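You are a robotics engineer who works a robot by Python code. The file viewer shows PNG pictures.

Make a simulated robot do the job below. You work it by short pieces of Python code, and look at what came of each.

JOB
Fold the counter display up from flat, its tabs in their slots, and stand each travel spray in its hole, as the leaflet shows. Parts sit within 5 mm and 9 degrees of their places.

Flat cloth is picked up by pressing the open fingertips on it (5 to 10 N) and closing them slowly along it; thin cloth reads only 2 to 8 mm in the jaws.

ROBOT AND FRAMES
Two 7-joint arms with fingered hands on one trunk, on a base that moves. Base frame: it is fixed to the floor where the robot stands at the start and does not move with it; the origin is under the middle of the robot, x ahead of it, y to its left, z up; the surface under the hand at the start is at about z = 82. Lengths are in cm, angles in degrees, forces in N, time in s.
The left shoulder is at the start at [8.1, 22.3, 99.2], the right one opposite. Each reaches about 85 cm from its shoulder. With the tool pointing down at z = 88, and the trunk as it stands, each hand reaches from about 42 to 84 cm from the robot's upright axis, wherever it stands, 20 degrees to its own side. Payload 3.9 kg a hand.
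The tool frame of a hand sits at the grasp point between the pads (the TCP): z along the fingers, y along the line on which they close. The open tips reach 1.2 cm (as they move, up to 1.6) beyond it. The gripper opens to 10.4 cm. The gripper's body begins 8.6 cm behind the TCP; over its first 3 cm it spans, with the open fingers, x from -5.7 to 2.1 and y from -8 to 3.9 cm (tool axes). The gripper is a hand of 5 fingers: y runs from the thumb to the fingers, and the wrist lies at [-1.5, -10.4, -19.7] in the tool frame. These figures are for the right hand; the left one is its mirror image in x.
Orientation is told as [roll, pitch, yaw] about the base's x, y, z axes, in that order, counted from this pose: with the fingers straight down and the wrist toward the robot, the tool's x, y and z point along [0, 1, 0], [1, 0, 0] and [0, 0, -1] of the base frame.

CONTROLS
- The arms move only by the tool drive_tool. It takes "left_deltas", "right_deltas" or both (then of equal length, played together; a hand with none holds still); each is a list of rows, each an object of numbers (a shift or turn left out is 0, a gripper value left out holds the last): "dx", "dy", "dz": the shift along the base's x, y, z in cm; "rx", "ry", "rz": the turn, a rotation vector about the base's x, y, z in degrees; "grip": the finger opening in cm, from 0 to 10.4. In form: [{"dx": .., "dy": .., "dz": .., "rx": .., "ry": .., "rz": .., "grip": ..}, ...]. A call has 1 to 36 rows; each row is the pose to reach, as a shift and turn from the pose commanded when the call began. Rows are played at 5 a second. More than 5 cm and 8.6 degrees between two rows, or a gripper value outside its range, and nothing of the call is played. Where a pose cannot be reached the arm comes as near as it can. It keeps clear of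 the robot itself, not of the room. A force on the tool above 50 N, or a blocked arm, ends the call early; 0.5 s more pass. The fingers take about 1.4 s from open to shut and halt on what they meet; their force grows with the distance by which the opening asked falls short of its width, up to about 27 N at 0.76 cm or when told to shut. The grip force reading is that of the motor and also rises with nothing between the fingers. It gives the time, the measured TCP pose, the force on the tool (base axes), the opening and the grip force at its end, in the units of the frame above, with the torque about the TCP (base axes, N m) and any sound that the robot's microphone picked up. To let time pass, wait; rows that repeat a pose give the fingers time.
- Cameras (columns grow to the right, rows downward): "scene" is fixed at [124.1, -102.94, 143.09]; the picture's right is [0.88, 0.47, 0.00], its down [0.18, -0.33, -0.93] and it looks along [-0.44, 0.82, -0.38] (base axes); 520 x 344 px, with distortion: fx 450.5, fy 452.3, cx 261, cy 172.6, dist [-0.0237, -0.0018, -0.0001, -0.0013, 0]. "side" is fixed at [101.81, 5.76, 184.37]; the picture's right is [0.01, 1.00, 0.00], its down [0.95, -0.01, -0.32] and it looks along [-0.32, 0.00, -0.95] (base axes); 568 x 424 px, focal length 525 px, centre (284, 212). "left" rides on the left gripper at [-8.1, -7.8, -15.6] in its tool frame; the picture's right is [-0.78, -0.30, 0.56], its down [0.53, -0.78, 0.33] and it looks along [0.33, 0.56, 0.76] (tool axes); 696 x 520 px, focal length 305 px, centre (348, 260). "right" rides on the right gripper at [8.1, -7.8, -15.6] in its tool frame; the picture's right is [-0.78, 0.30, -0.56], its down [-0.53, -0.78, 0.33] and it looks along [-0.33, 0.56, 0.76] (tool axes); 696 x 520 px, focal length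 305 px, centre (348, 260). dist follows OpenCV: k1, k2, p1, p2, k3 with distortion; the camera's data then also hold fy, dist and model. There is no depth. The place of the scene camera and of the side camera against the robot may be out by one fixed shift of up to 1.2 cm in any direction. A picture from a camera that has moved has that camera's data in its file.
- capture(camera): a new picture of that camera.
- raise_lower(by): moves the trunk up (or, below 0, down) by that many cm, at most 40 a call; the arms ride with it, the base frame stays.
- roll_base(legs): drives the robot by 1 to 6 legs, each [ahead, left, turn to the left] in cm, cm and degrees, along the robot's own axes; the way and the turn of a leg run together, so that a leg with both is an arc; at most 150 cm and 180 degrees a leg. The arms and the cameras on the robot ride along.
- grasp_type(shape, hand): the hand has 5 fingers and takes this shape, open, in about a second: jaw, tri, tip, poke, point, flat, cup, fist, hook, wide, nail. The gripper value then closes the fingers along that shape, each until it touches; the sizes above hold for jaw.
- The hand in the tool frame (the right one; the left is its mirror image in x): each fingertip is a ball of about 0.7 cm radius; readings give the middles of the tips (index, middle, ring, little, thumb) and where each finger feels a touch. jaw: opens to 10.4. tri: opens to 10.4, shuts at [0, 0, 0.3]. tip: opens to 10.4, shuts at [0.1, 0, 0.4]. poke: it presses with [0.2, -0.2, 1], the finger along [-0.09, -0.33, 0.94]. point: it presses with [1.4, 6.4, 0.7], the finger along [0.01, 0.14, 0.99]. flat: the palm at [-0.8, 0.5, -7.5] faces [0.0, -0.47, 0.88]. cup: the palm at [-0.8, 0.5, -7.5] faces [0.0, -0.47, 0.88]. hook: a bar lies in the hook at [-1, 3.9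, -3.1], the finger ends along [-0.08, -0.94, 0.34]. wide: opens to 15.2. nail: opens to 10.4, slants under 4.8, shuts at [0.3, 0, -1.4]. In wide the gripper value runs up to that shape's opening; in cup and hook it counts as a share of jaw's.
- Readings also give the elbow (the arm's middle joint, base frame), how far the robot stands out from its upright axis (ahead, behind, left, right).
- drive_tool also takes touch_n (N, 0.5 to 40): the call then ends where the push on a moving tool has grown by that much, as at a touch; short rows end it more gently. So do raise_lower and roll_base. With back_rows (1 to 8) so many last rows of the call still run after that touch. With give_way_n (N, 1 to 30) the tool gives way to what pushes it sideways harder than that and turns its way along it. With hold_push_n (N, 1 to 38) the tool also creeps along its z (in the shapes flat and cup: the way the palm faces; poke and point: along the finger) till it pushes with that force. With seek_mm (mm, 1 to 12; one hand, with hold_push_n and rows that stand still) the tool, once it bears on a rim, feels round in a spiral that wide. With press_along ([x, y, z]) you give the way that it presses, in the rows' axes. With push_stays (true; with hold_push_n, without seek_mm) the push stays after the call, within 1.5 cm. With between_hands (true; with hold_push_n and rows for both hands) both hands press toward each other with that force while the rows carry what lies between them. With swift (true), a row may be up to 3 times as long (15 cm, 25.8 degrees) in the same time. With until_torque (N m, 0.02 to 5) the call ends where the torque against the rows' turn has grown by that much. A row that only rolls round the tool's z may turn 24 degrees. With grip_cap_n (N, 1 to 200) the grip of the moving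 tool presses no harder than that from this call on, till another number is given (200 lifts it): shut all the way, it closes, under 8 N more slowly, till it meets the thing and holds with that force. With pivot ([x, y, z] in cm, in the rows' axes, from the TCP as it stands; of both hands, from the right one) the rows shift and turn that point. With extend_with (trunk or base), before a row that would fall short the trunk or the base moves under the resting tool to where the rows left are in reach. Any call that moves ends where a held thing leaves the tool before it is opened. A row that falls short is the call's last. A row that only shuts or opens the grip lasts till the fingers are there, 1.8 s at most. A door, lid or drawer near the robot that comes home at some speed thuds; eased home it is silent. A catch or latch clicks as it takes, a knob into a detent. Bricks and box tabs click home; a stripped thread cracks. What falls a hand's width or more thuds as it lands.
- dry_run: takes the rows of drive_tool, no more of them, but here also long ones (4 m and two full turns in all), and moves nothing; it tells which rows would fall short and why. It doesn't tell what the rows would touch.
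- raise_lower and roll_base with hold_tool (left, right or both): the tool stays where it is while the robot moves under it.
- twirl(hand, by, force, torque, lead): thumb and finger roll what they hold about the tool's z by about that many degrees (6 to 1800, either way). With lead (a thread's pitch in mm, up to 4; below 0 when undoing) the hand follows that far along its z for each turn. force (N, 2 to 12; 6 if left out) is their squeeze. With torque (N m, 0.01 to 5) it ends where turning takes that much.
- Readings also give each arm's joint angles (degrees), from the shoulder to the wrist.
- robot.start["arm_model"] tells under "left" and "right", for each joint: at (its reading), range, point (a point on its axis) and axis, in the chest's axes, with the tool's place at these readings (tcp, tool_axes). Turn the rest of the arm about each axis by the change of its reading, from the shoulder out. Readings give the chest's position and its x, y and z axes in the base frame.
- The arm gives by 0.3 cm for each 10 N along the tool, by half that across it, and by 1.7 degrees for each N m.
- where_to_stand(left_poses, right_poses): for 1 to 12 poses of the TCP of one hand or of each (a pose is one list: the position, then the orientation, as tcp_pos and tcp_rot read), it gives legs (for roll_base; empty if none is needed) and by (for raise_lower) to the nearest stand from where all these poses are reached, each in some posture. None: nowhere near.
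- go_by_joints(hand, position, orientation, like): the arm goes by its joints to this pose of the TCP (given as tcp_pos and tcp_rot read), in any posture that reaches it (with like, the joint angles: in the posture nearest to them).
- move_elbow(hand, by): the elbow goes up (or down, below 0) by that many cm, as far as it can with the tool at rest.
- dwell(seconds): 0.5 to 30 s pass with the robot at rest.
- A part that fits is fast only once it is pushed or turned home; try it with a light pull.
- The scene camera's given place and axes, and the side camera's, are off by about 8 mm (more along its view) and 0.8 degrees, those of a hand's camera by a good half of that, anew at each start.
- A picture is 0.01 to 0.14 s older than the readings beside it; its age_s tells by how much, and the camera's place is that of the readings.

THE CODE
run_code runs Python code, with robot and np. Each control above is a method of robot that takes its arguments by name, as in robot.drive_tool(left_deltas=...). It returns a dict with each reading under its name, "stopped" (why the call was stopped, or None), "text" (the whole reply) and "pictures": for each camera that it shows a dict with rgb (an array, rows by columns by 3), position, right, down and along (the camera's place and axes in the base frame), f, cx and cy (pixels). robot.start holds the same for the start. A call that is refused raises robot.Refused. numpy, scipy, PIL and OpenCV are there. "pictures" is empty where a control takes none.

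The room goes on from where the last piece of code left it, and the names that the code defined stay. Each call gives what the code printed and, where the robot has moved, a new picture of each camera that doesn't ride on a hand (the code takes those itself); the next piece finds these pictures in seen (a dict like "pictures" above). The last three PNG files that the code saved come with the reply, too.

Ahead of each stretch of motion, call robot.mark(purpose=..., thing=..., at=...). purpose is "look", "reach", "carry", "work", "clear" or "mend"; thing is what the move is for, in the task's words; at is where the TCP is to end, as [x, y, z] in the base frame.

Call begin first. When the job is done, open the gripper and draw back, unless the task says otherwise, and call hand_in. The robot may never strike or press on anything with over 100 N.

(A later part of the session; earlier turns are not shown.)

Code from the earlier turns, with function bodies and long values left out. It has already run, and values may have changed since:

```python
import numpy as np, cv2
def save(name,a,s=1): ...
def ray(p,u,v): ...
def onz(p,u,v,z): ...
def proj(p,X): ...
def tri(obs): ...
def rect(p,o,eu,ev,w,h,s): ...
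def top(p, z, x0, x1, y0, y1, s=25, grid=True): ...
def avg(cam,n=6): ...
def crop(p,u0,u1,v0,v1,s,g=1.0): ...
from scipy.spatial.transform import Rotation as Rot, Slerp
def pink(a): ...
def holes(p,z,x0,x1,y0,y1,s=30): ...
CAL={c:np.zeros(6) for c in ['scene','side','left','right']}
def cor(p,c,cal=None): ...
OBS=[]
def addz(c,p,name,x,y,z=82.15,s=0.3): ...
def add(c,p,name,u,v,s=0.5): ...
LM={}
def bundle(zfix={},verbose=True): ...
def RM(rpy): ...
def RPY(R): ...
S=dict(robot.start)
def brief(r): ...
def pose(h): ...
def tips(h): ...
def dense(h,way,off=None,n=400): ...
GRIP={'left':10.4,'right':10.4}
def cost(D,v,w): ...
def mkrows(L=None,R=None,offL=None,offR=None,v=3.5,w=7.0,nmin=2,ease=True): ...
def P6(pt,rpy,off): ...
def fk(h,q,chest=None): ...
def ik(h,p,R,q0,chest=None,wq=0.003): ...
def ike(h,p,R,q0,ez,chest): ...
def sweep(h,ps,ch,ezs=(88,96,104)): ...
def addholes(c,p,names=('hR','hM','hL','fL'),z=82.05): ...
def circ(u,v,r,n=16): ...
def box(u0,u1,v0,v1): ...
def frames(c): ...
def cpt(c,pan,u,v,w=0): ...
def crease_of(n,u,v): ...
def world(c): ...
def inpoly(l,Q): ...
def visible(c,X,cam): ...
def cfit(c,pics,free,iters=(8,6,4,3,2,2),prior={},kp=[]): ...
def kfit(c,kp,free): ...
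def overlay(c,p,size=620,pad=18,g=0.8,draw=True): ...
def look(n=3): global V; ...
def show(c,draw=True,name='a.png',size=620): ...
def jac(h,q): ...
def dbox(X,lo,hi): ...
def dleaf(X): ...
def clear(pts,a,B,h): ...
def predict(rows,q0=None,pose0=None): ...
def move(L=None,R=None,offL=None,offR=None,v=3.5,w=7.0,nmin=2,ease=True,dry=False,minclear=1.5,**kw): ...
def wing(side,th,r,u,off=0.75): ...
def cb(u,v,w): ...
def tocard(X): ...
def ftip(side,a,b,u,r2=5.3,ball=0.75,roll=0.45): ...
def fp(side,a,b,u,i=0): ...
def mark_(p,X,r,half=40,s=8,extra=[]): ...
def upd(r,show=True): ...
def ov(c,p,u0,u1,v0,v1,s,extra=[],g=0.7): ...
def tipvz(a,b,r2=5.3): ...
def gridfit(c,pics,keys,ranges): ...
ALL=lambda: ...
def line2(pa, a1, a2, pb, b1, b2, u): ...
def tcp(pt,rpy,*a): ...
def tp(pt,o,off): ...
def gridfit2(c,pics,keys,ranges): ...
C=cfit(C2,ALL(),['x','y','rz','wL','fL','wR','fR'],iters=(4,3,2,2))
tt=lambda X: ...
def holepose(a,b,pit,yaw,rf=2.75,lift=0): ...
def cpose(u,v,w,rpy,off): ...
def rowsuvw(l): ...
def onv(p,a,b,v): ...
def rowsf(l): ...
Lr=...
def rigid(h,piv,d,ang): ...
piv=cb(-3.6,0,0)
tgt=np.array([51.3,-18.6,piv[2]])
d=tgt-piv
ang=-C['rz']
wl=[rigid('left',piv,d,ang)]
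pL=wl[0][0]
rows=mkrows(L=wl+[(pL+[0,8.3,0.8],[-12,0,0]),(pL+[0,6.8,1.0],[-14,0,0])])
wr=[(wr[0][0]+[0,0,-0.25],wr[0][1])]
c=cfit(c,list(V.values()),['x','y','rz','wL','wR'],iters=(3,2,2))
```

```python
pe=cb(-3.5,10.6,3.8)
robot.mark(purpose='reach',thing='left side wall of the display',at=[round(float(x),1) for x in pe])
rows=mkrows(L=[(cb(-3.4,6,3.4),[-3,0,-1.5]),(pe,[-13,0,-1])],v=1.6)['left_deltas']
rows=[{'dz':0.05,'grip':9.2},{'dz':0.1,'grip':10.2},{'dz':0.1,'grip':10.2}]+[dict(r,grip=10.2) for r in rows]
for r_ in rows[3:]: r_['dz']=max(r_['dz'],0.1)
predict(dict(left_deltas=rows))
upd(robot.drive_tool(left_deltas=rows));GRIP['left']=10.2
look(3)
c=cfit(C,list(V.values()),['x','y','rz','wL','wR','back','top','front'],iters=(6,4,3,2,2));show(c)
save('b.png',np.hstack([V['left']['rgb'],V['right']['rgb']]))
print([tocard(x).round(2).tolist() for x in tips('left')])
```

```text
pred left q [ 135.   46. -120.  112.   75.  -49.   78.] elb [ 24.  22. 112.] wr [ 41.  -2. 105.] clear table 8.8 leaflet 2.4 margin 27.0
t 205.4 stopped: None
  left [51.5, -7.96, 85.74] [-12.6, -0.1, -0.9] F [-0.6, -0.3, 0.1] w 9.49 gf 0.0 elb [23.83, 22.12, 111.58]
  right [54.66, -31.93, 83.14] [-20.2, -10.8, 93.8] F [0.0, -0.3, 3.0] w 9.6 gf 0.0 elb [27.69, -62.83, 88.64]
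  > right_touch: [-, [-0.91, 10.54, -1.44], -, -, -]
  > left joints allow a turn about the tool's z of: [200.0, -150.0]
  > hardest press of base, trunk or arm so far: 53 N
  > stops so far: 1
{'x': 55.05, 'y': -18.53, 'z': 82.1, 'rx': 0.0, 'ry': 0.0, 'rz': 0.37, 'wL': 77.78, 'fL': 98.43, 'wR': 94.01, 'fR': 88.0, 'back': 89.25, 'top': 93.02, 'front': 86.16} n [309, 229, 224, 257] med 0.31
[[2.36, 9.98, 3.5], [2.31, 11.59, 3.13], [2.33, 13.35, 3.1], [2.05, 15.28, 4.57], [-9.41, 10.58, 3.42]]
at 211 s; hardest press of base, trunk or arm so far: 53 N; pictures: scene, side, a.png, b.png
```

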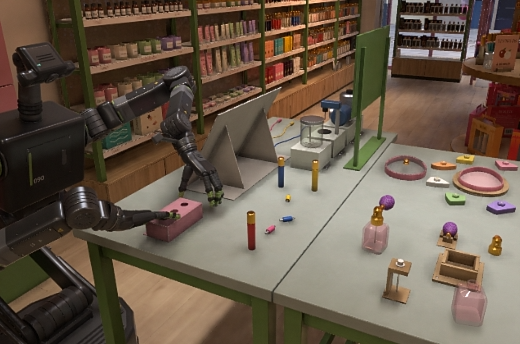

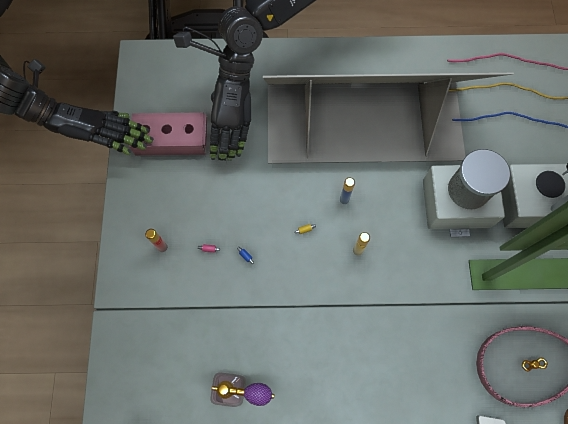

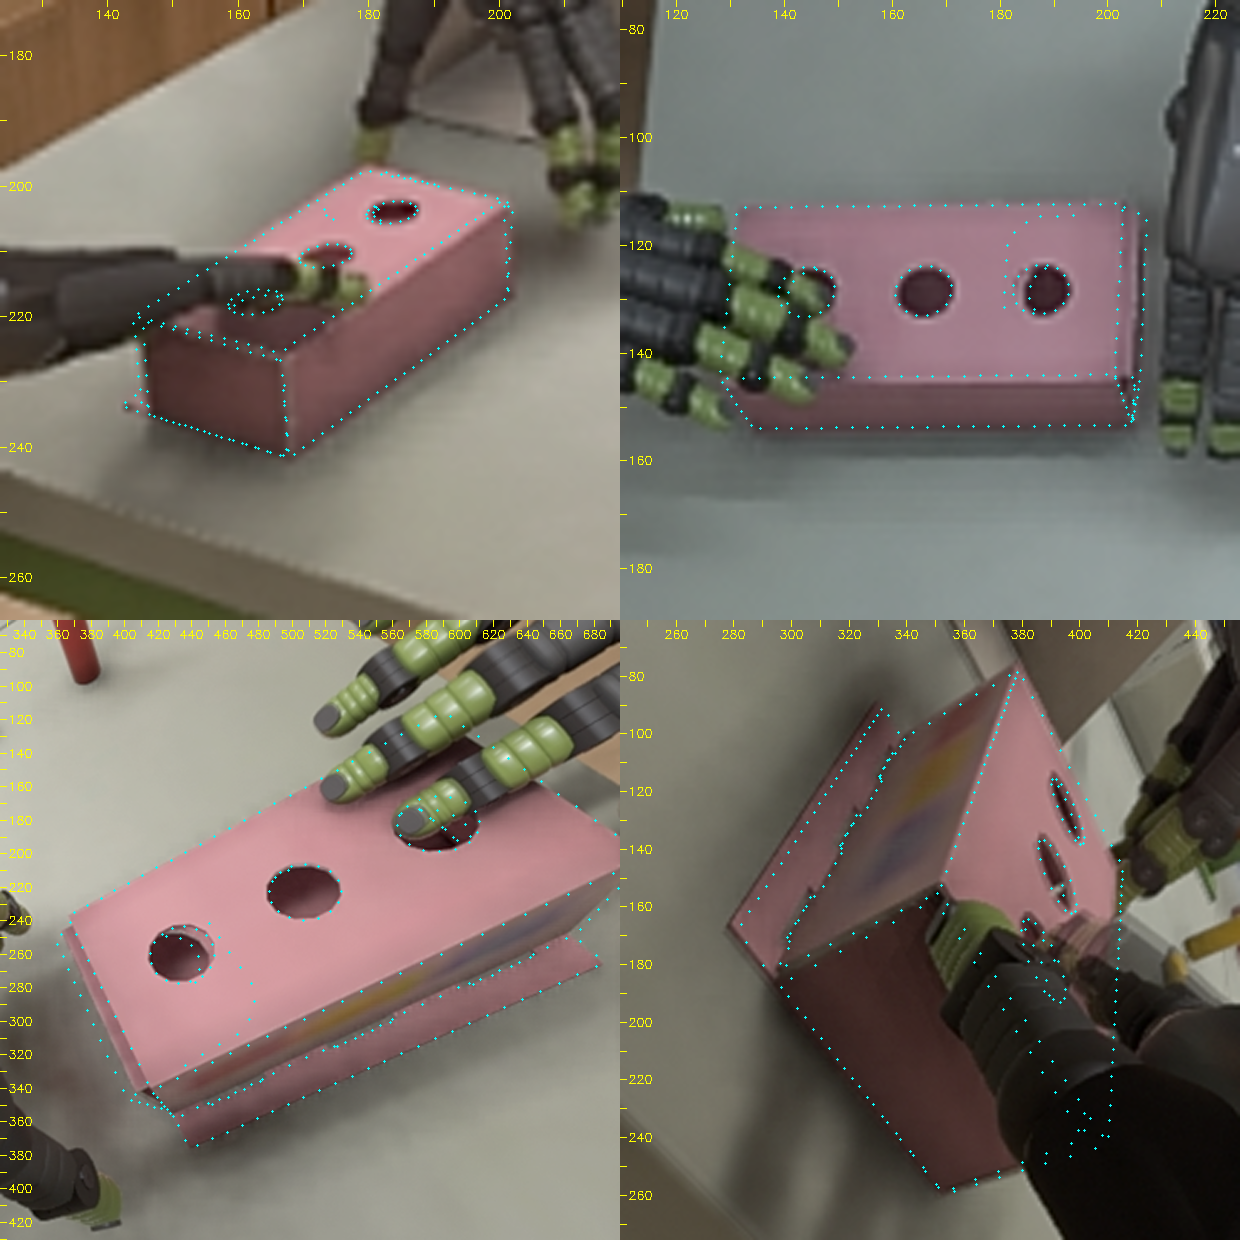

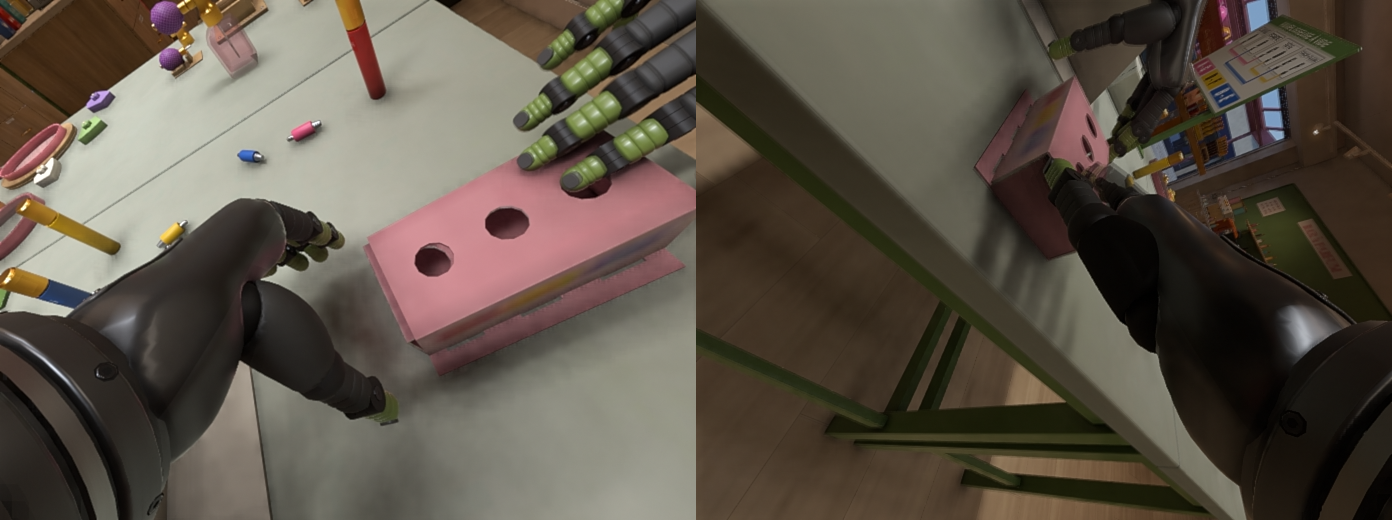

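```python
C.update(c)
def wallL():
    l=cor(avg('left',2),'left');
    return l
r=upd(robot.dwell(seconds=0.5),False);print(r['t'])
l=wallL()
save('a.png',crop(l,350,470,230,380,7,1.3))
for a in(75,80,85,90):
    cc=dict(C);cc['wL']=a;print(a,proj(l,cpt(cc,'wL',-7.1,11.7)).round(1),proj(l,cpt(cc,'wL',-0.02,11.7)).round(1))
print(proj(l,cpt(C,'top',4.8,7.5)),proj(l,cpt(C,'top',12.25,7.5)))
```

```text
213.4
75 [397.9 348.4] [355.7 252. ]
80 [403.4 345.4] [359.9 248.9]
85 [409.2 342.3] [364.3 246.1]
90 [415.2 339.4] [369.  243.4]
[365.66 237.74] [416.05 341.88]
at 215 s; hardest press of base, trunk or arm so far: 53 N; pictures: scene, side, a.png
```

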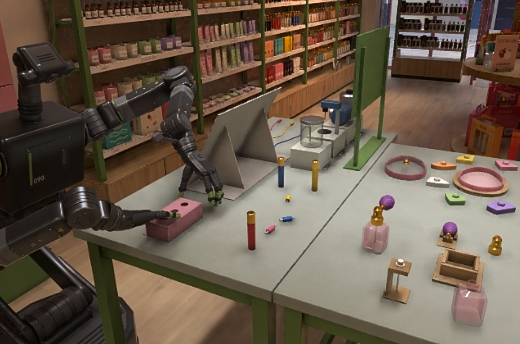

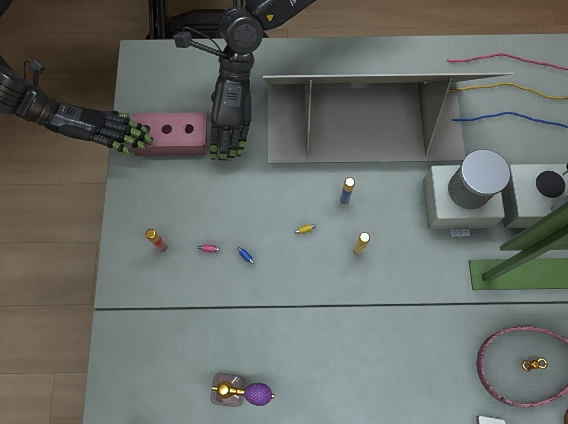

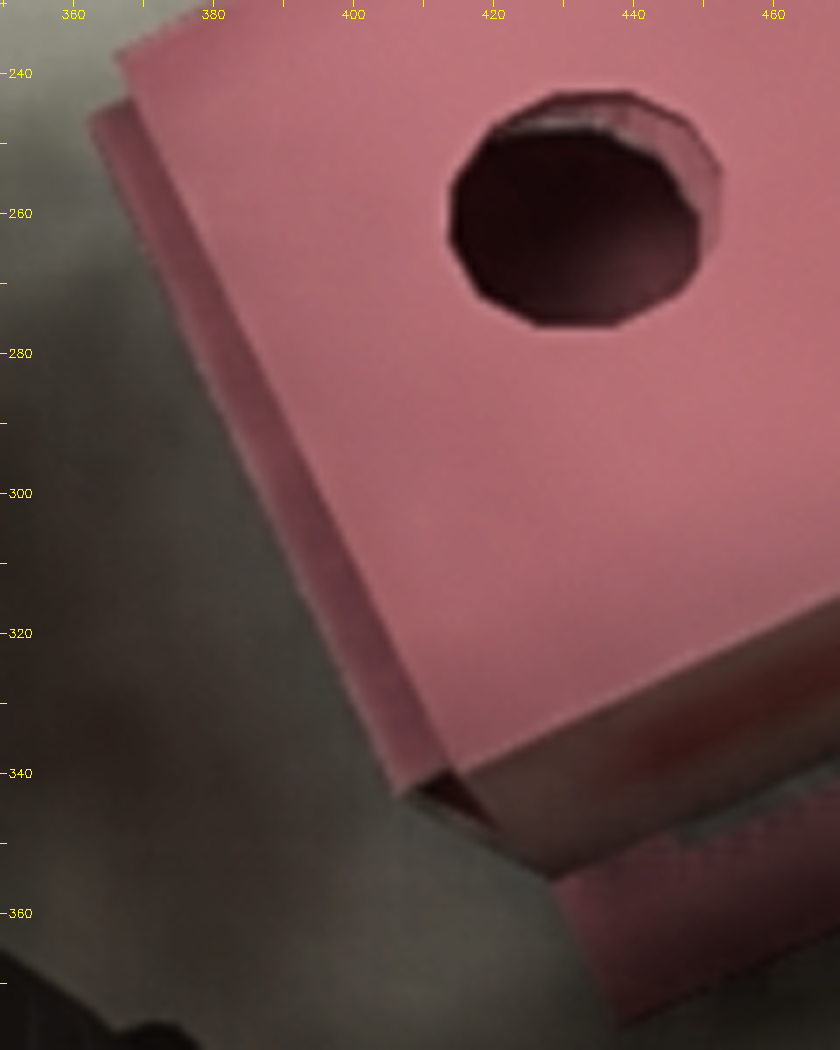

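```python
print(S['trunk travel left (down, up)'],S['chest position'],S['chest axes'],S['robot x, y, heading'])
Lp=[[65.65,18.2,90.8,0,0,-85],[76.5,20.3,90.8,0,0,-25],[51.4,-18.5,90.8,0,0,-30],[51.4,-23,97,0,0,-30]]
Rp=[[75.6,-18.6,90.8,0,0,15],[51.4,-14,90.8,0,0,30]]
print(robot.where_to_stand(left_poses=Lp,right_poses=Rp)['text'])
```

```text
[-13.0, 26.2] [-0.73, -22.13, 100.35] [[0.9691, 0.0007, -0.2467], [-0.0008, 1.0, -0.0001], [0.2467, 0.0003, 0.9691]] [-5.35, -22.12, 0.1]
legs: [[22.5, 22.5, 0.0]]
by: 20.0
at 217 s; hardest press of base, trunk or arm so far: 53 N; pictures: scene, side
```

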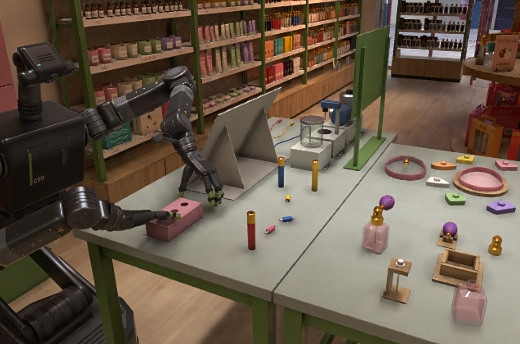

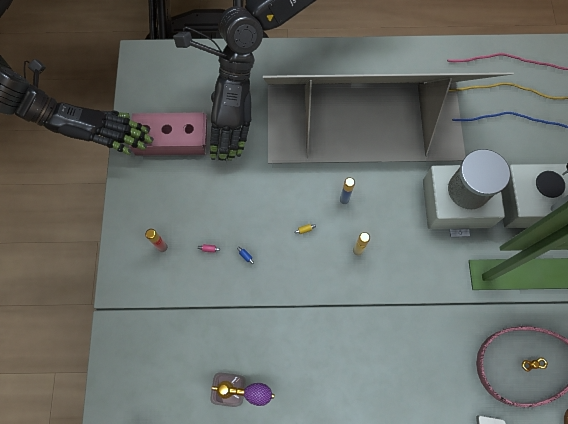

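```python
C.update(wL=83.5,fL=92)
pe=cb(-3.9,8.9,3.85)
robot.mark(purpose='work',thing='left side wall of the display (push it upright)',at=[round(float(x),1) for x in pe])
p,_=pose('left');d=pe-p;print(d)
rows=[{'grip':g} for g in(8.4,6.6,4.8)]+[dict(dx=round(d[0]*f,3),dy=round(d[1]*f,3),dz=round(d[2]*f,3),grip=3.4) for f in(0.1,0.25,0.45,0.65,0.85,1,1)]
upd(robot.drive_tool(left_deltas=rows));GRIP['left']=3.4
print([tocard(x).round(2).tolist() for x in tips('left')])
look(2)
c=cfit(C,list(V.values()),['x','y','rz'],iters=(4,3,2,2));C.update(c);show(c,draw=False)
l=V['left'];q=proj(l,cb(-3.6,6,4.6)).astype(int);save('b.png',crop(l,q[0]-70,q[0]+70,q[1]-75,q[1]+85,6,1.3))
for a in(80,85,90,95):
    cc=dict(C);cc['wL']=a;print(a,proj(l,cpt(cc,'wL',-7.1,11.7)).round(1),proj(l,cpt(cc,'wL',-0.02,11.7)).round(1))
print(proj(l,cpt(C,'top',4.8,7.5)),proj(l,cpt(C,'top',12.25,7.5)))
```

```text
[-0.36 -1.62  0.3 ]
t 221.6 stopped: None
  left [51.06, -9.52, 85.9] [-12.6, 0.0, -0.8] F [0.9, 2.7, -0.3] w 3.35 gf 0.1 elb [24.43, 21.02, 112.36]
  right [54.65, -31.93, 83.13] [-20.2, -10.9, 93.9] F [0.1, -1.7, 3.9] w 0.03 gf 0.1 elb [27.72, -63.09, 88.79]
  > left_touch: [[-1.24, 2.6, 0.23], -, -, -, -]
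  > right_touch: [[0.8, 9.95, -2.26], [-0.89, 10.49, -1.5], -, -, -]
  > left joints allow a turn about the tool's z of: [200.0, -150.0]
  > hardest press of base, trunk or arm so far: 53 N
  > stops so far: 1
[[-1.55, 8.3, 3.55], [-1.52, 9.88, 3.15], [-1.35, 11.61, 3.24], [-1.1, 13.4, 4.0], [-6.46, 9.03, 3.54]]
{'x': 55.03, 'y': -18.68, 'z': 82.1, 'rx': 0.0, 'ry': 0.0, 'rz': 0.73, 'wL': 83.5, 'fL': 92.0, 'wR': 94.01, 'fR': 88.0, 'back': 89.25, 'top': 93.02, 'front': 86.16} n [286, 242, 262, 274] med 0.48
80 [381.7 349.7] [343.2 255.7]
85 [387.2 346.7] [347.5 252.9]
90 [392.9 343.9] [351.9 250.3]
95 [398.7 341.2] [356.6 247.9]
[348.4  244.99] [393.28 346.38]
at 222 s; hardest press of base, trunk or arm so far: 53 N; pictures: scene, side, a.png, b.png
```

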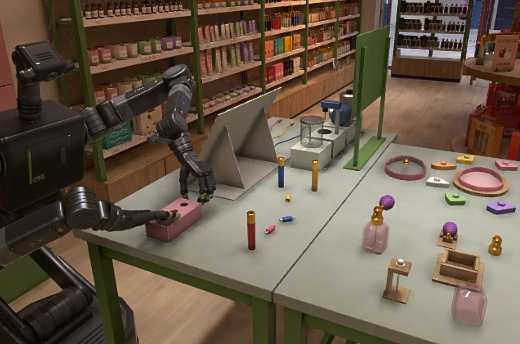

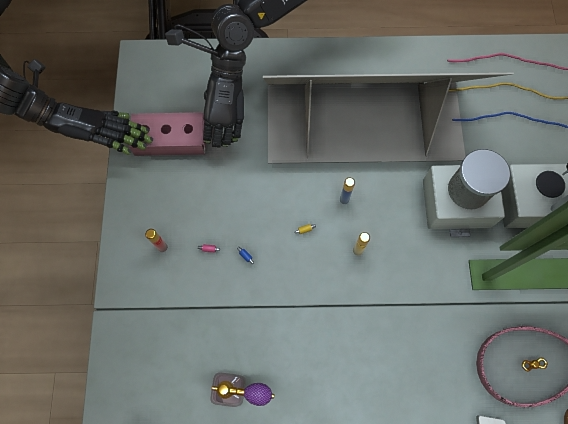

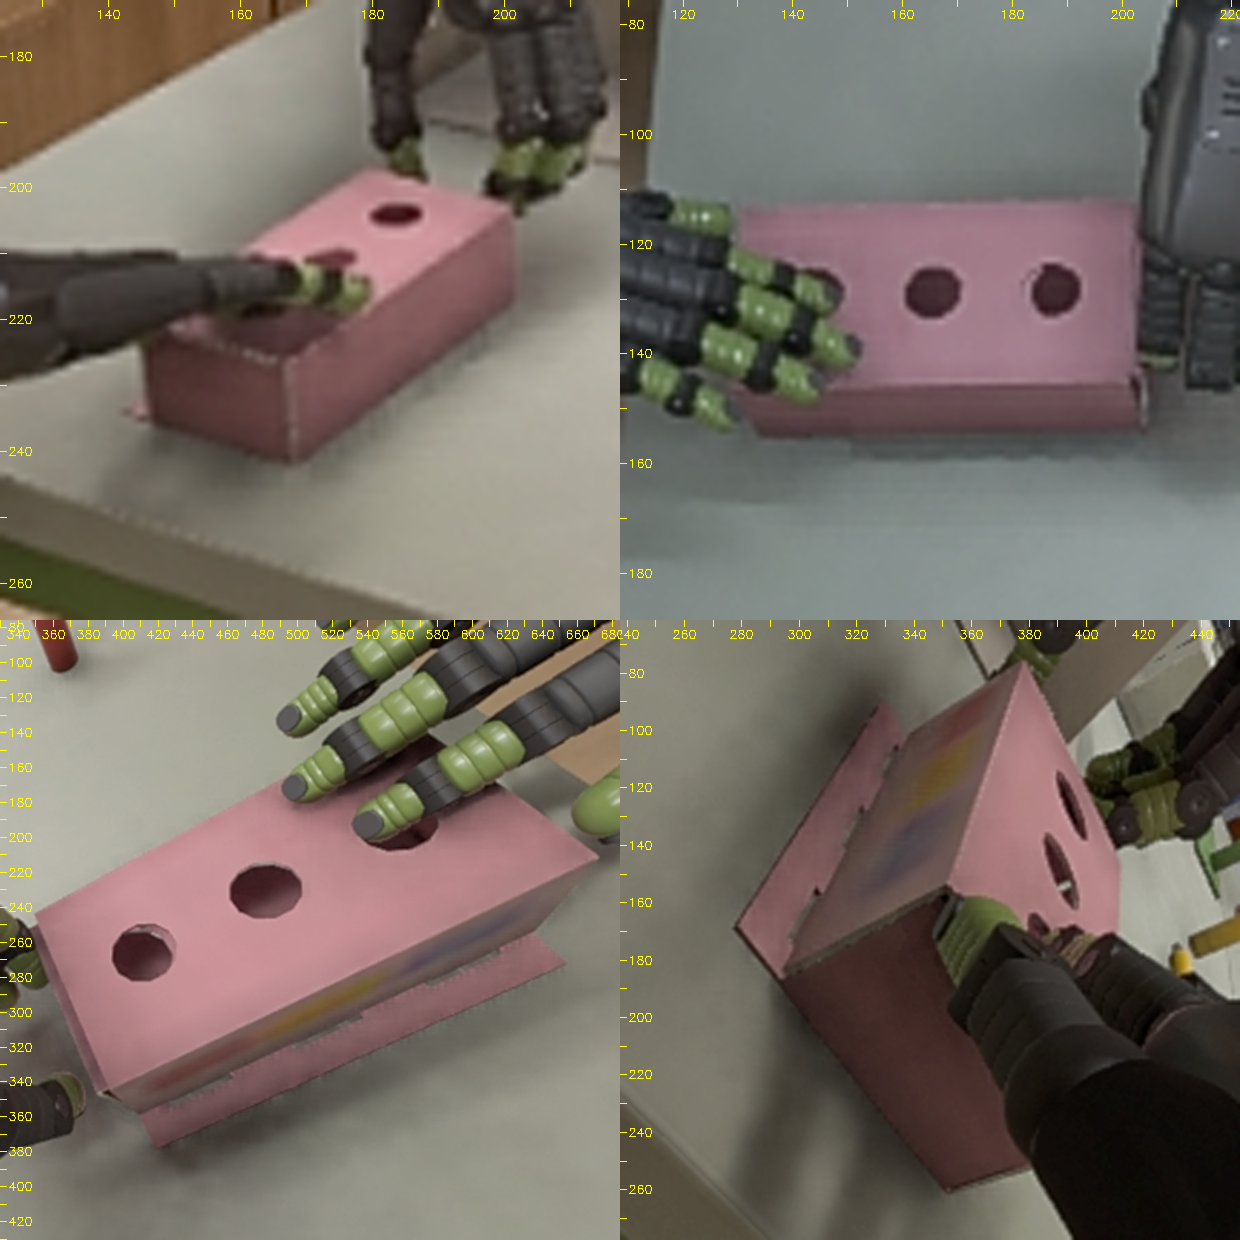

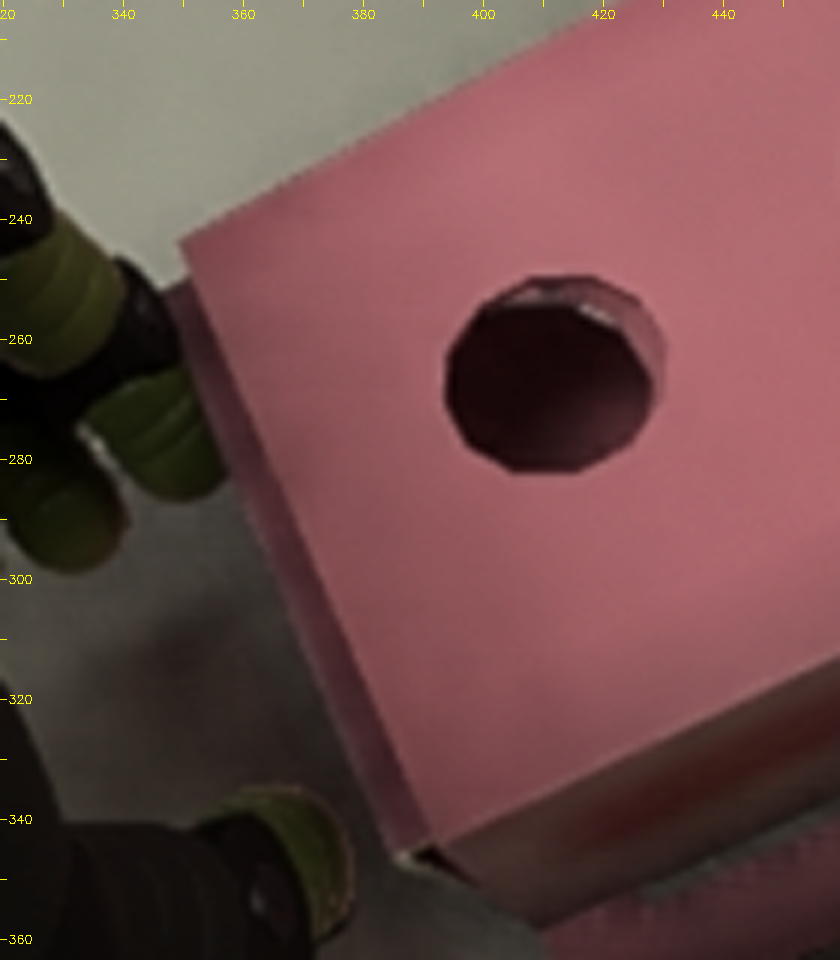

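```python
rows=[dict(dy=-0.15,dx=-0.3),dict(dy=-0.3,dx=-0.5),dict(dy=-0.42,dx=-0.6)]+[dict(dy=-0.42,dx=-0.6)]*4
rows=[dict(dy=r['dy']) for r in rows]
upd(robot.drive_tool(left_deltas=rows,right_deltas=[dict(dz=-0.15)]+[dict(dz=-0.25)]*6))
look(2)
c=cfit(C,list(V.values()),['x','y','rz'],iters=(4,3,2,2));C.update(c)
print([tocard(x).round(2).tolist() for x in tips('left')])
l=V['left'];q=proj(l,cb(-3.6,6,4.6)).astype(int);save('b.png',crop(l,q[0]-70,q[0]+70,q[1]-75,q[1]+85,6,1.3))
for a in(80,85,90,95):
    cc=dict(C);cc['wL']=a;print(a,proj(l,cpt(cc,'wL',-7.1,11.7)).round(1),proj(l,cpt(cc,'wL',-0.02,11.7)).round(1))
print(proj(l,cpt(C,'top',4.8,7.5)),proj(l,cpt(C,'top',12.25,7.5)))
```

```text
t 223.2 stopped: None
  left [51.16, -9.99, 85.98] [-13.2, 0.3, -0.6] F [-0.3, 3.8, 0.1] w 3.33 gf 0.0 elb [25.04, 21.06, 112.15]
  right [54.63, -31.91, 83.1] [-20.3, -11.3, 93.9] F [0.1, -2.9, 5.5] w 0.03 gf 0.0 elb [27.43, -62.96, 88.72]
  > left_mean force: [0.26, 3.4, -0.96]
  > left_touch: [[-1.11, 2.46, 0.92], -, -, -, -]
  > right_mean force: [-0.23, -2.9, 5.37]
  > right_touch: [[0.85, 10.09, -2.15], [-0.88, 10.51, -1.44], -, -, -]
  > left joints allow a turn about the tool's z of: [200.0, -150.0]
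  > right joints allow a turn about the tool's z of: [140.0, -130.0]
  > hardest press of base, trunk or arm so far: 53 N
  > stops so far: 1
{'x': 55.01, 'y': -18.67, 'z': 82.1, 'rx': 0.0, 'ry': 0.0, 'rz': 0.64, 'wL': 83.5, 'fL': 92.0, 'wR': 94.01, 'fR': 88.0, 'back': 89.25, 'top': 93.02, 'front': 86.16} n [286, 206, 246, 295] med 0.5
[[-1.37, 7.98, 3.63], [-1.34, 9.56, 3.21], [-1.17, 11.29, 3.28], [-0.92, 13.09, 4.02], [-6.28, 8.72, 3.63]]
80 [374.5 354.4] [337.8 259.3]
85 [379.9 351.6] [342.  256.6]
90 [385.6 348.8] [346.5 254.1]
95 [391.5 346.1] [351.2 251.7]
[342.97 248.81] [385.92 351.36]
at 223 s; hardest press of base, trunk or arm so far: 53 N; pictures: scene, side, b.png
```

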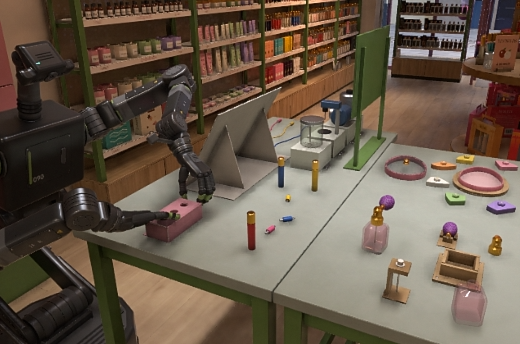

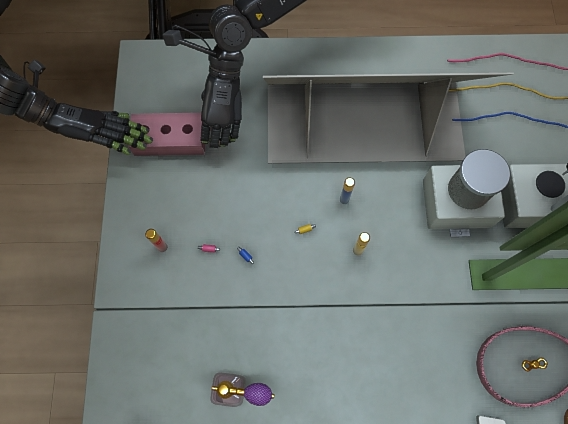

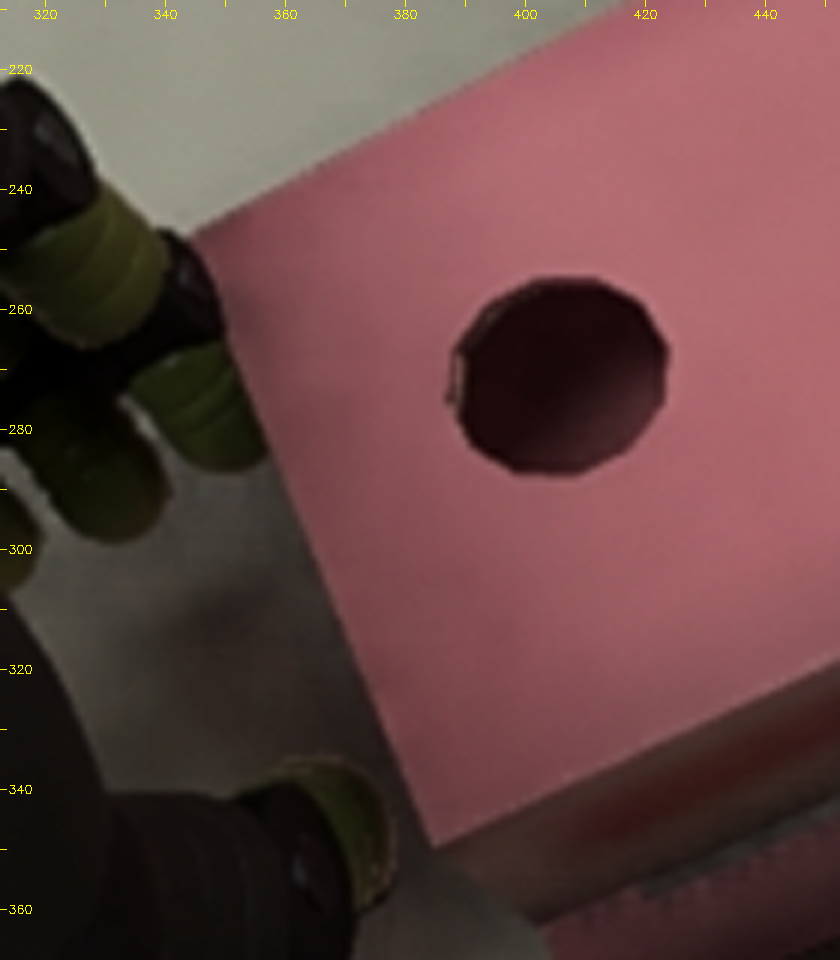

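```python
pl,_=pose('left');pr,_=pose('right')
robot.mark(purpose='clear',thing='folded display',at=[round(float(x),1) for x in pl+[0,0.6,5]])
Lr=[dict(dy=0.6,dz=0.1),dict(dy=1.0,dz=0.7),dict(dy=1.0,dz=2.2,rx=3),dict(dy=0.7,dz=4,rx=7),dict(dy=0.4,dz=5,rx=9)]
Rr_=[dict(dz=0.05),dict(dz=0.8),dict(dz=2.2,dy=-0.3),dict(dz=3.8,dy=-1.2),dict(dz=4.6,dy=-1.8)]
upd(robot.drive_tool(left_deltas=Lr,right_deltas=Rr_))
look(3)
c=dict(C);c.update(wL=90,fL=86,wR=92,fR=84)
c=cfit(c,list(V.values()),['x','y','rz'],iters=(4,3,2,2));c=cfit(c,list(V.values()),['x','y','rz','wL','wR','back','top','front'],iters=(3,2,2));show(c,draw=False)
save('b.png',np.hstack([V['left']['rgb'],V['right']['rgb']]))
```

```text
t 225.3 stopped: None
  left [51.1, -9.76, 90.92] [-4.1, 0.4, -0.8] F [-0.6, 0.1, -0.8] w 3.33 gf 0.2 elb [24.38, 18.62, 116.1]
  right [54.58, -33.88, 87.18] [-20.1, -10.2, 93.8] F [-0.3, -0.2, -1.1] w 0.03 gf 0.1 elb [27.75, -63.62, 90.9]
  > left joints allow a turn about the tool's z of: [160.0, -140.0]
  > right joints allow a turn about the tool's z of: [200.0, -130.0]
  > hardest press of base, trunk or arm so far: 53 N
  > stops so far: 1
{'x': 54.9, 'y': -18.88, 'z': 82.1, 'rx': 0.0, 'ry': 0.0, 'rz': -0.61, 'wL': 90.0, 'fL': 86.0, 'wR': 92.0, 'fR': 84.0, 'back': 89.25, 'top': 93.02, 'front': 86.16} n [302, 228, 244, 290] med 0.4
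{'x': 54.89, 'y': -18.93, 'z': 82.1, 'rx': 0.0, 'ry': 0.0, 'rz': -0.58, 'wL': 88.94, 'fL': 86.0, 'wR': 97.13, 'fR': 84.0, 'back': 89.01, 'top': 93.62, 'front': 86.33} n [306, 226, 270, 289] med 0.4
at 225 s; hardest press of base, trunk or arm so far: 53 N; pictures: scene, side, a.png, b.png
```

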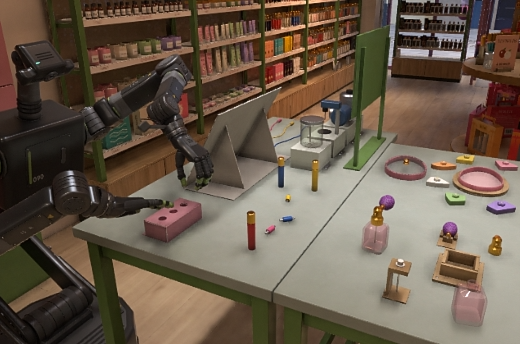

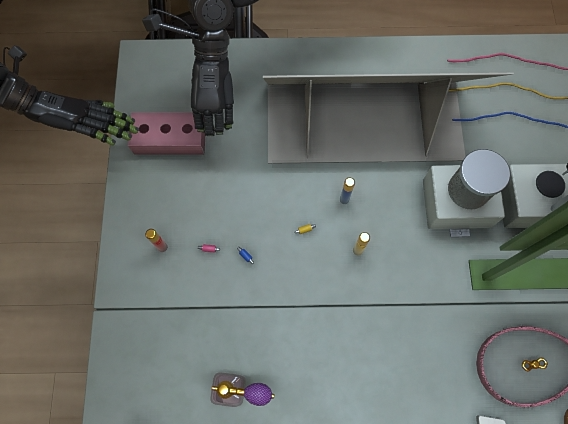

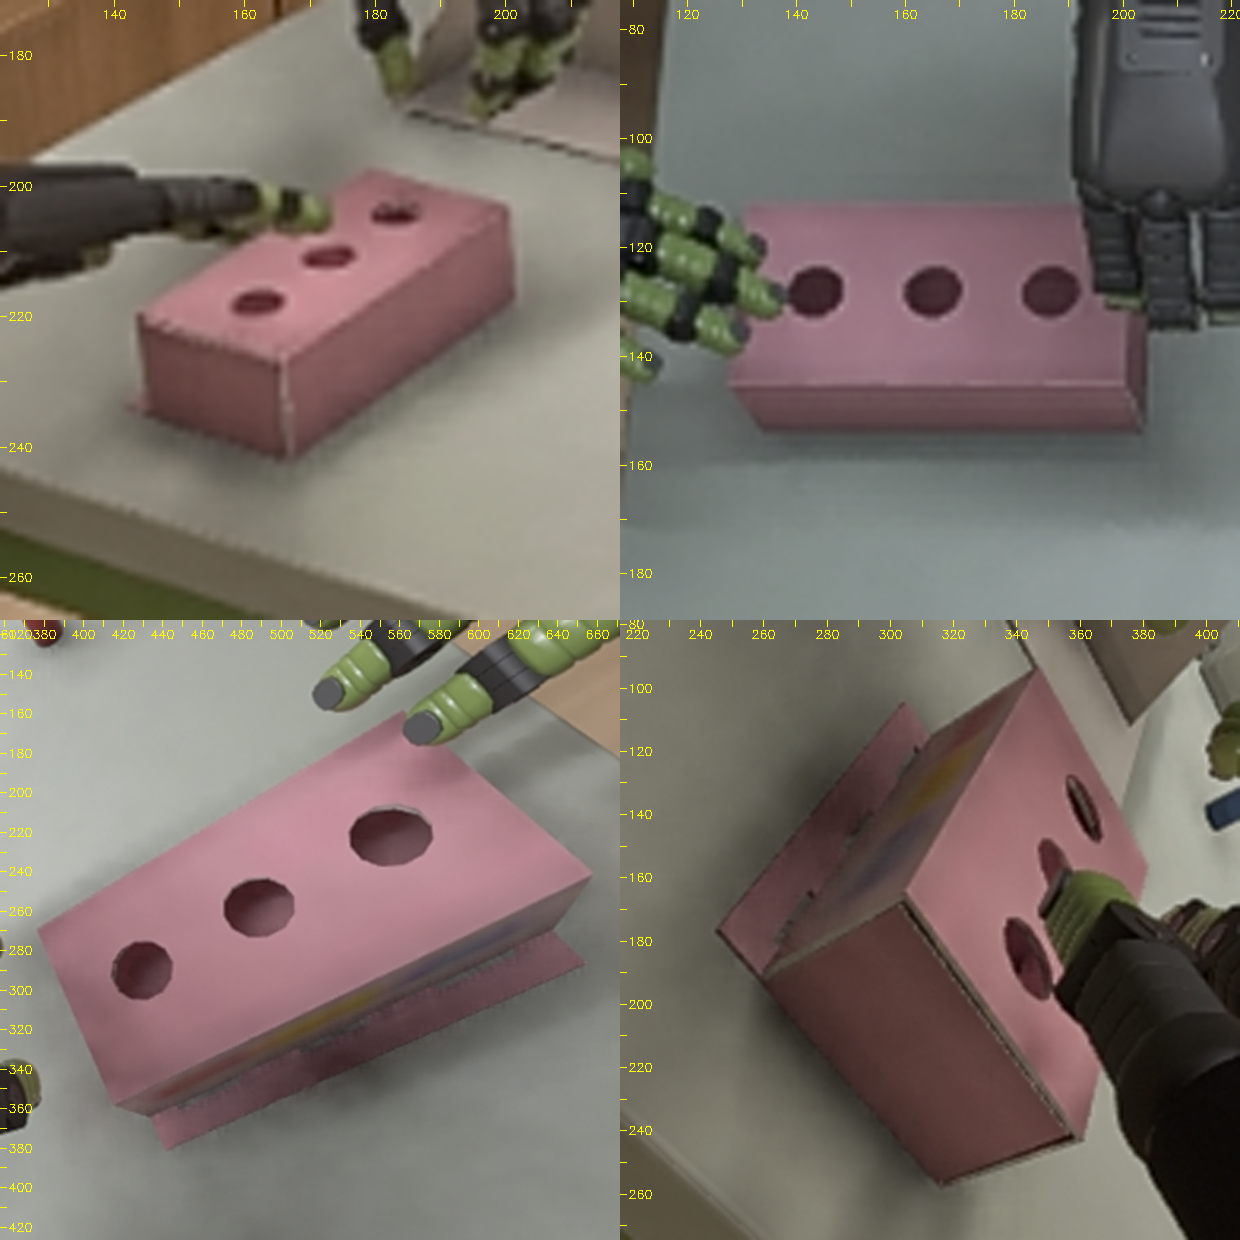

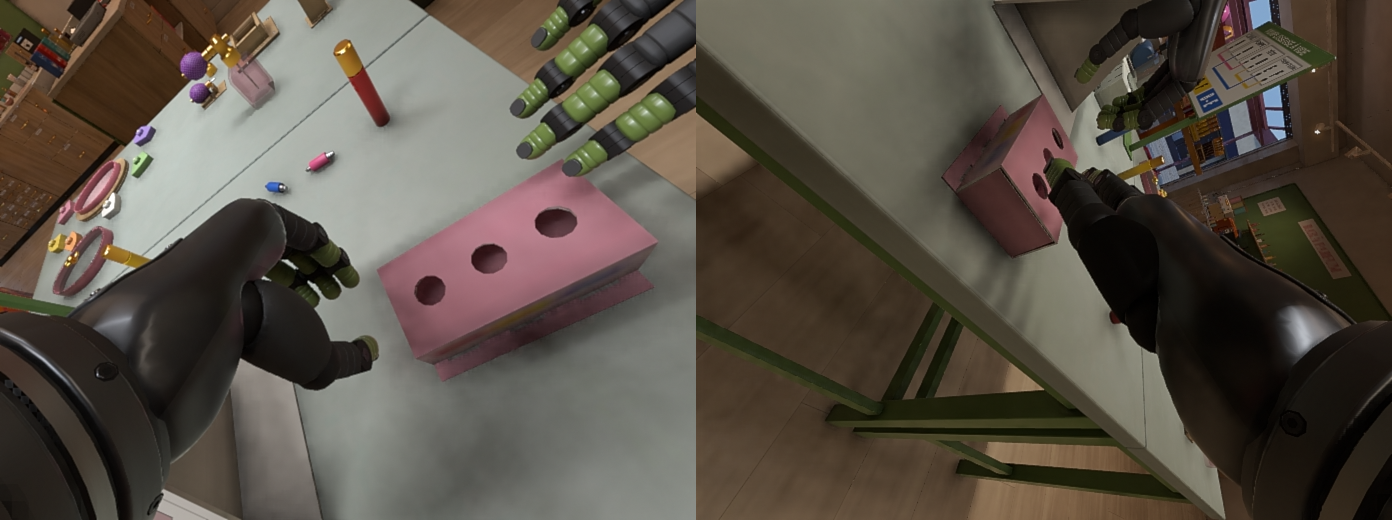

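```python
C.update(c);r=V['right'];l=V['left']
a=crop(r,240,380,130,270,6,0.6);b=crop(l,400,590,185,325,6,1.2)
save('a.png',a);save('b.png',b)
for ang in(86,90,94,98):
    cc=dict(C);cc['wR']=ang;print(ang,proj(r,cpt(cc,'wR',-7.1,-11.7,-0.1)).round(1),proj(r,cpt(cc,'wR',-0.02,-11.7,-0.1)).round(1))
print(proj(r,cpt(C,'top',12.25,-7.5,-0.1)),proj(r,cpt(C,'top',4.8,-7.5,-0.1)),proj(r,cpt(C,'base',-7.1,-7.6,0)),proj(r,cpt(C,'base',0,-7.6,0)))
print(CAL,len(OBS),LM)
```

```text
86 [298.  174.6] [352.4 247.1]
90 [299.5 172.3] [353.2 244.6]
94 [300.7 170.2] [353.8 242.2]
98 [301.7 168.2] [354.2 239.9]
[301.35 167.62] [361.08 243.08] [257.16 195.01] [312.82 258.64]
{'scene': array([-0.04,  0.23,  0.52, -0.34, -0.32,  0.16]), 'side': array([-0.02,  0.09, -0.32, -0.53, -0.1 , -0.25]), 'left': array([-0.07,  0.32, -0.75, -0.05, -0.21,  0.02]), 'right': array([ 0.09, -0.13, -0.12, -0.34,  0.23,  0.14])} 58 {'blue': array([65.62, 18.18, 92.23]), 'fL': array([51.01, -2.56, 82.15]), 'hL': array([ 63.22, -12.58,  82.16]), 'hM': array([ 63.31, -17.08,  82.17]), 'hR': array([ 63.41, -21.57,  82.16]), 'lb': array([ 53.11,   2.34, 108.64]), 'red': array([ 75.57, -18.6 ,  92.16]), 'tc': array([ 26.29, -31.71,  81.82]), 'yel': array([76.46, 20.35, 92.42]), 'sL': array([ 47.47, -12.41,  82.16]), 'sM': array([ 47.59, -17.42,  82.16]), 'sR': array([ 47.7 , -22.43,  82.15])}
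at 225 s; hardest press of base, trunk or arm so far: 53 N; pictures: a.png, b.png
```

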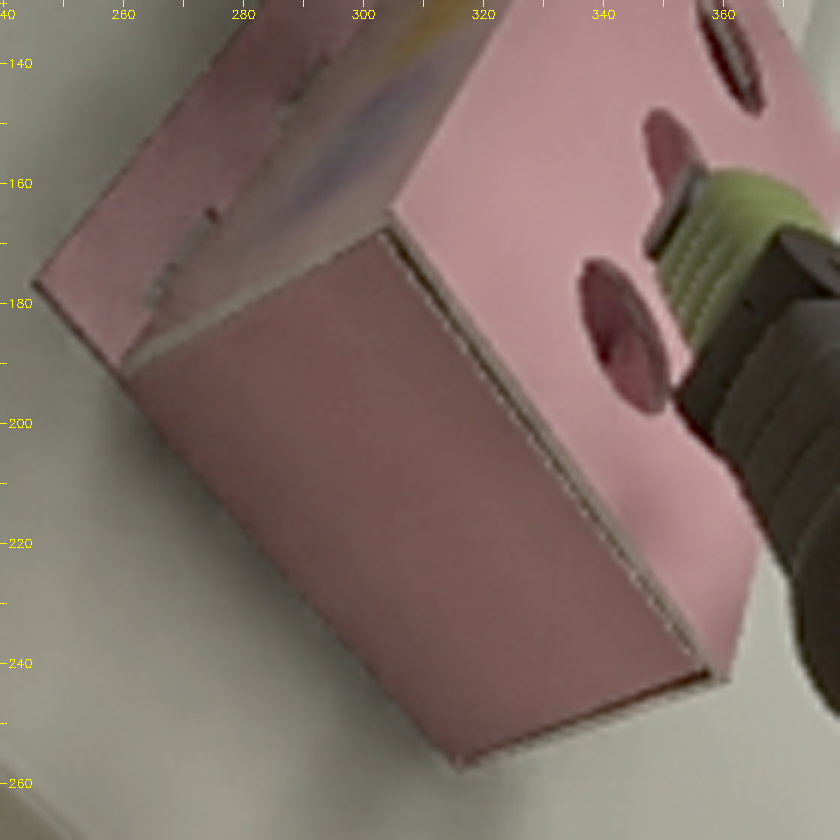

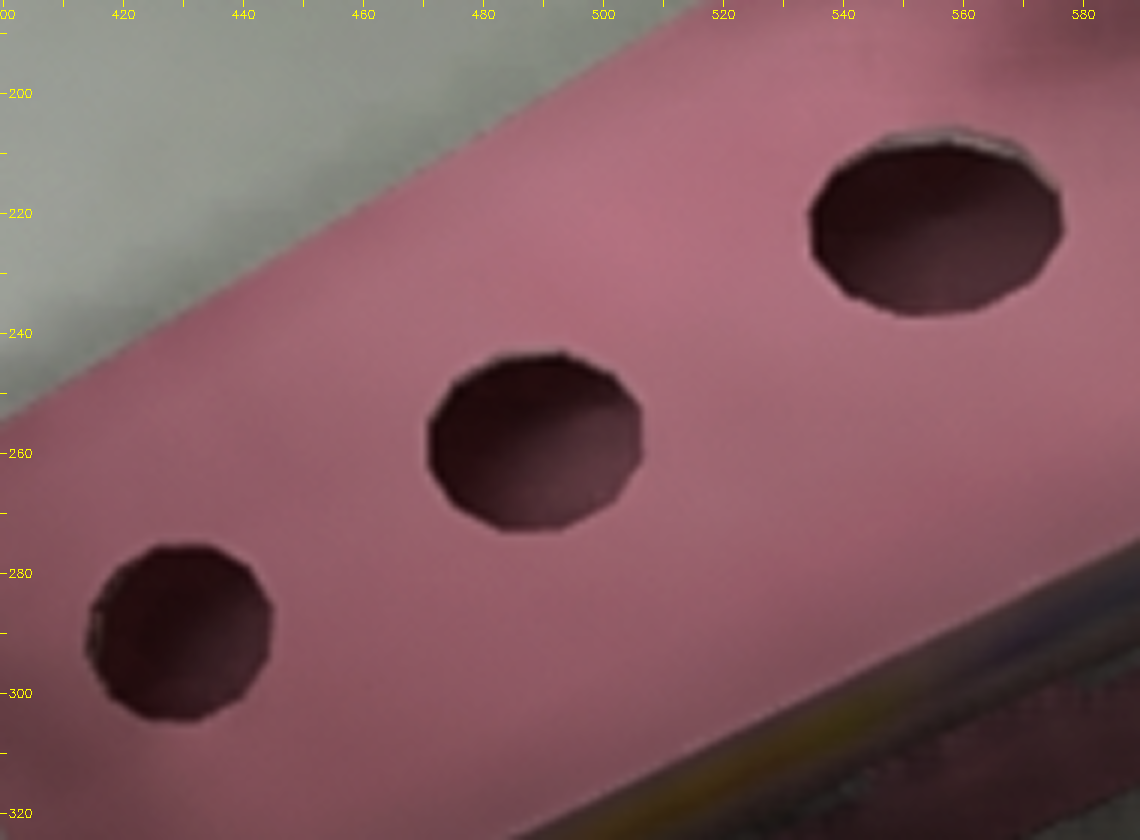

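```python
C.update(wR=91,wL=92)
pl,_=pose('left')
robot.mark(purpose='reach',thing='travel sprays',at=[round(float(x),1) for x in pl+[0,0,20]])
upd(robot.raise_lower(by=20))
print(S['trunk travel left (down, up)'],S['chest position'],S['chest axes'],S['robot x, y, heading'],S['stands out'])
for h in('left','right'):
    a,B,pts=fk(h,S[h+'_joint angles']);print(h,S[h+'_joint angles'],a.round(1),pts.round(1).tolist())
```

```text
t 228.3 stopped: None
  left [51.21, -9.61, 110.82] [-4.2, 0.4, -0.7] F [-0.1, -0.9, 1.1] w 3.33 gf 0.0 elb [24.05, 17.49, 123.11]
  right [54.65, -33.73, 107.12] [-20.1, -10.4, 93.9] F [0.3, -0.2, 0.1] w 0.03 gf 0.0 elb [24.5, -56.6, 110.4]
  > hardest press of base, trunk or arm so far: 53 N
  > stops so far: 1
[-33.0, 6.2] [-7.35, -22.25, 121.49] [[0.9998, 0.0008, -0.0178], [-0.0008, 1.0, -0.0001], [0.0178, 0.0001, 0.9998]] [-5.35, -22.12, 0.1] [64.1, 34.8, 47.1, 42.3]
left [93.2, 35.6, -76.8, 94.6, 64.0, -81.3, 58.7] [ 51.   -9.7 111. ] [[-3.6, -6.8, 121.4], [-3.6, 0.1, 121.4], [4.4, 5.8, 121.8], [24.1, 17.6, 123.0], [30.6, 10.6, 125.5], [40.7, -6.6, 130.6], [43.9, -7.0, 126.2]]
right [65.9, 24.0, -33.1, 70.6, 84.6, -83.4, -68.1] [ 54.4 -33.7 107.2] [[-3.6, -37.5, 121.5], [-3.6, -44.5, 121.5], [4.6, -48.5, 117.7], [24.7, -56.8, 110.2], [33.6, -54.7, 113.8], [50.0, -47.7, 124.1], [51.2, -43.7, 120.6]]
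at 228 s; hardest press of base, trunk or arm so far: 53 N; pictures: scene, side
```

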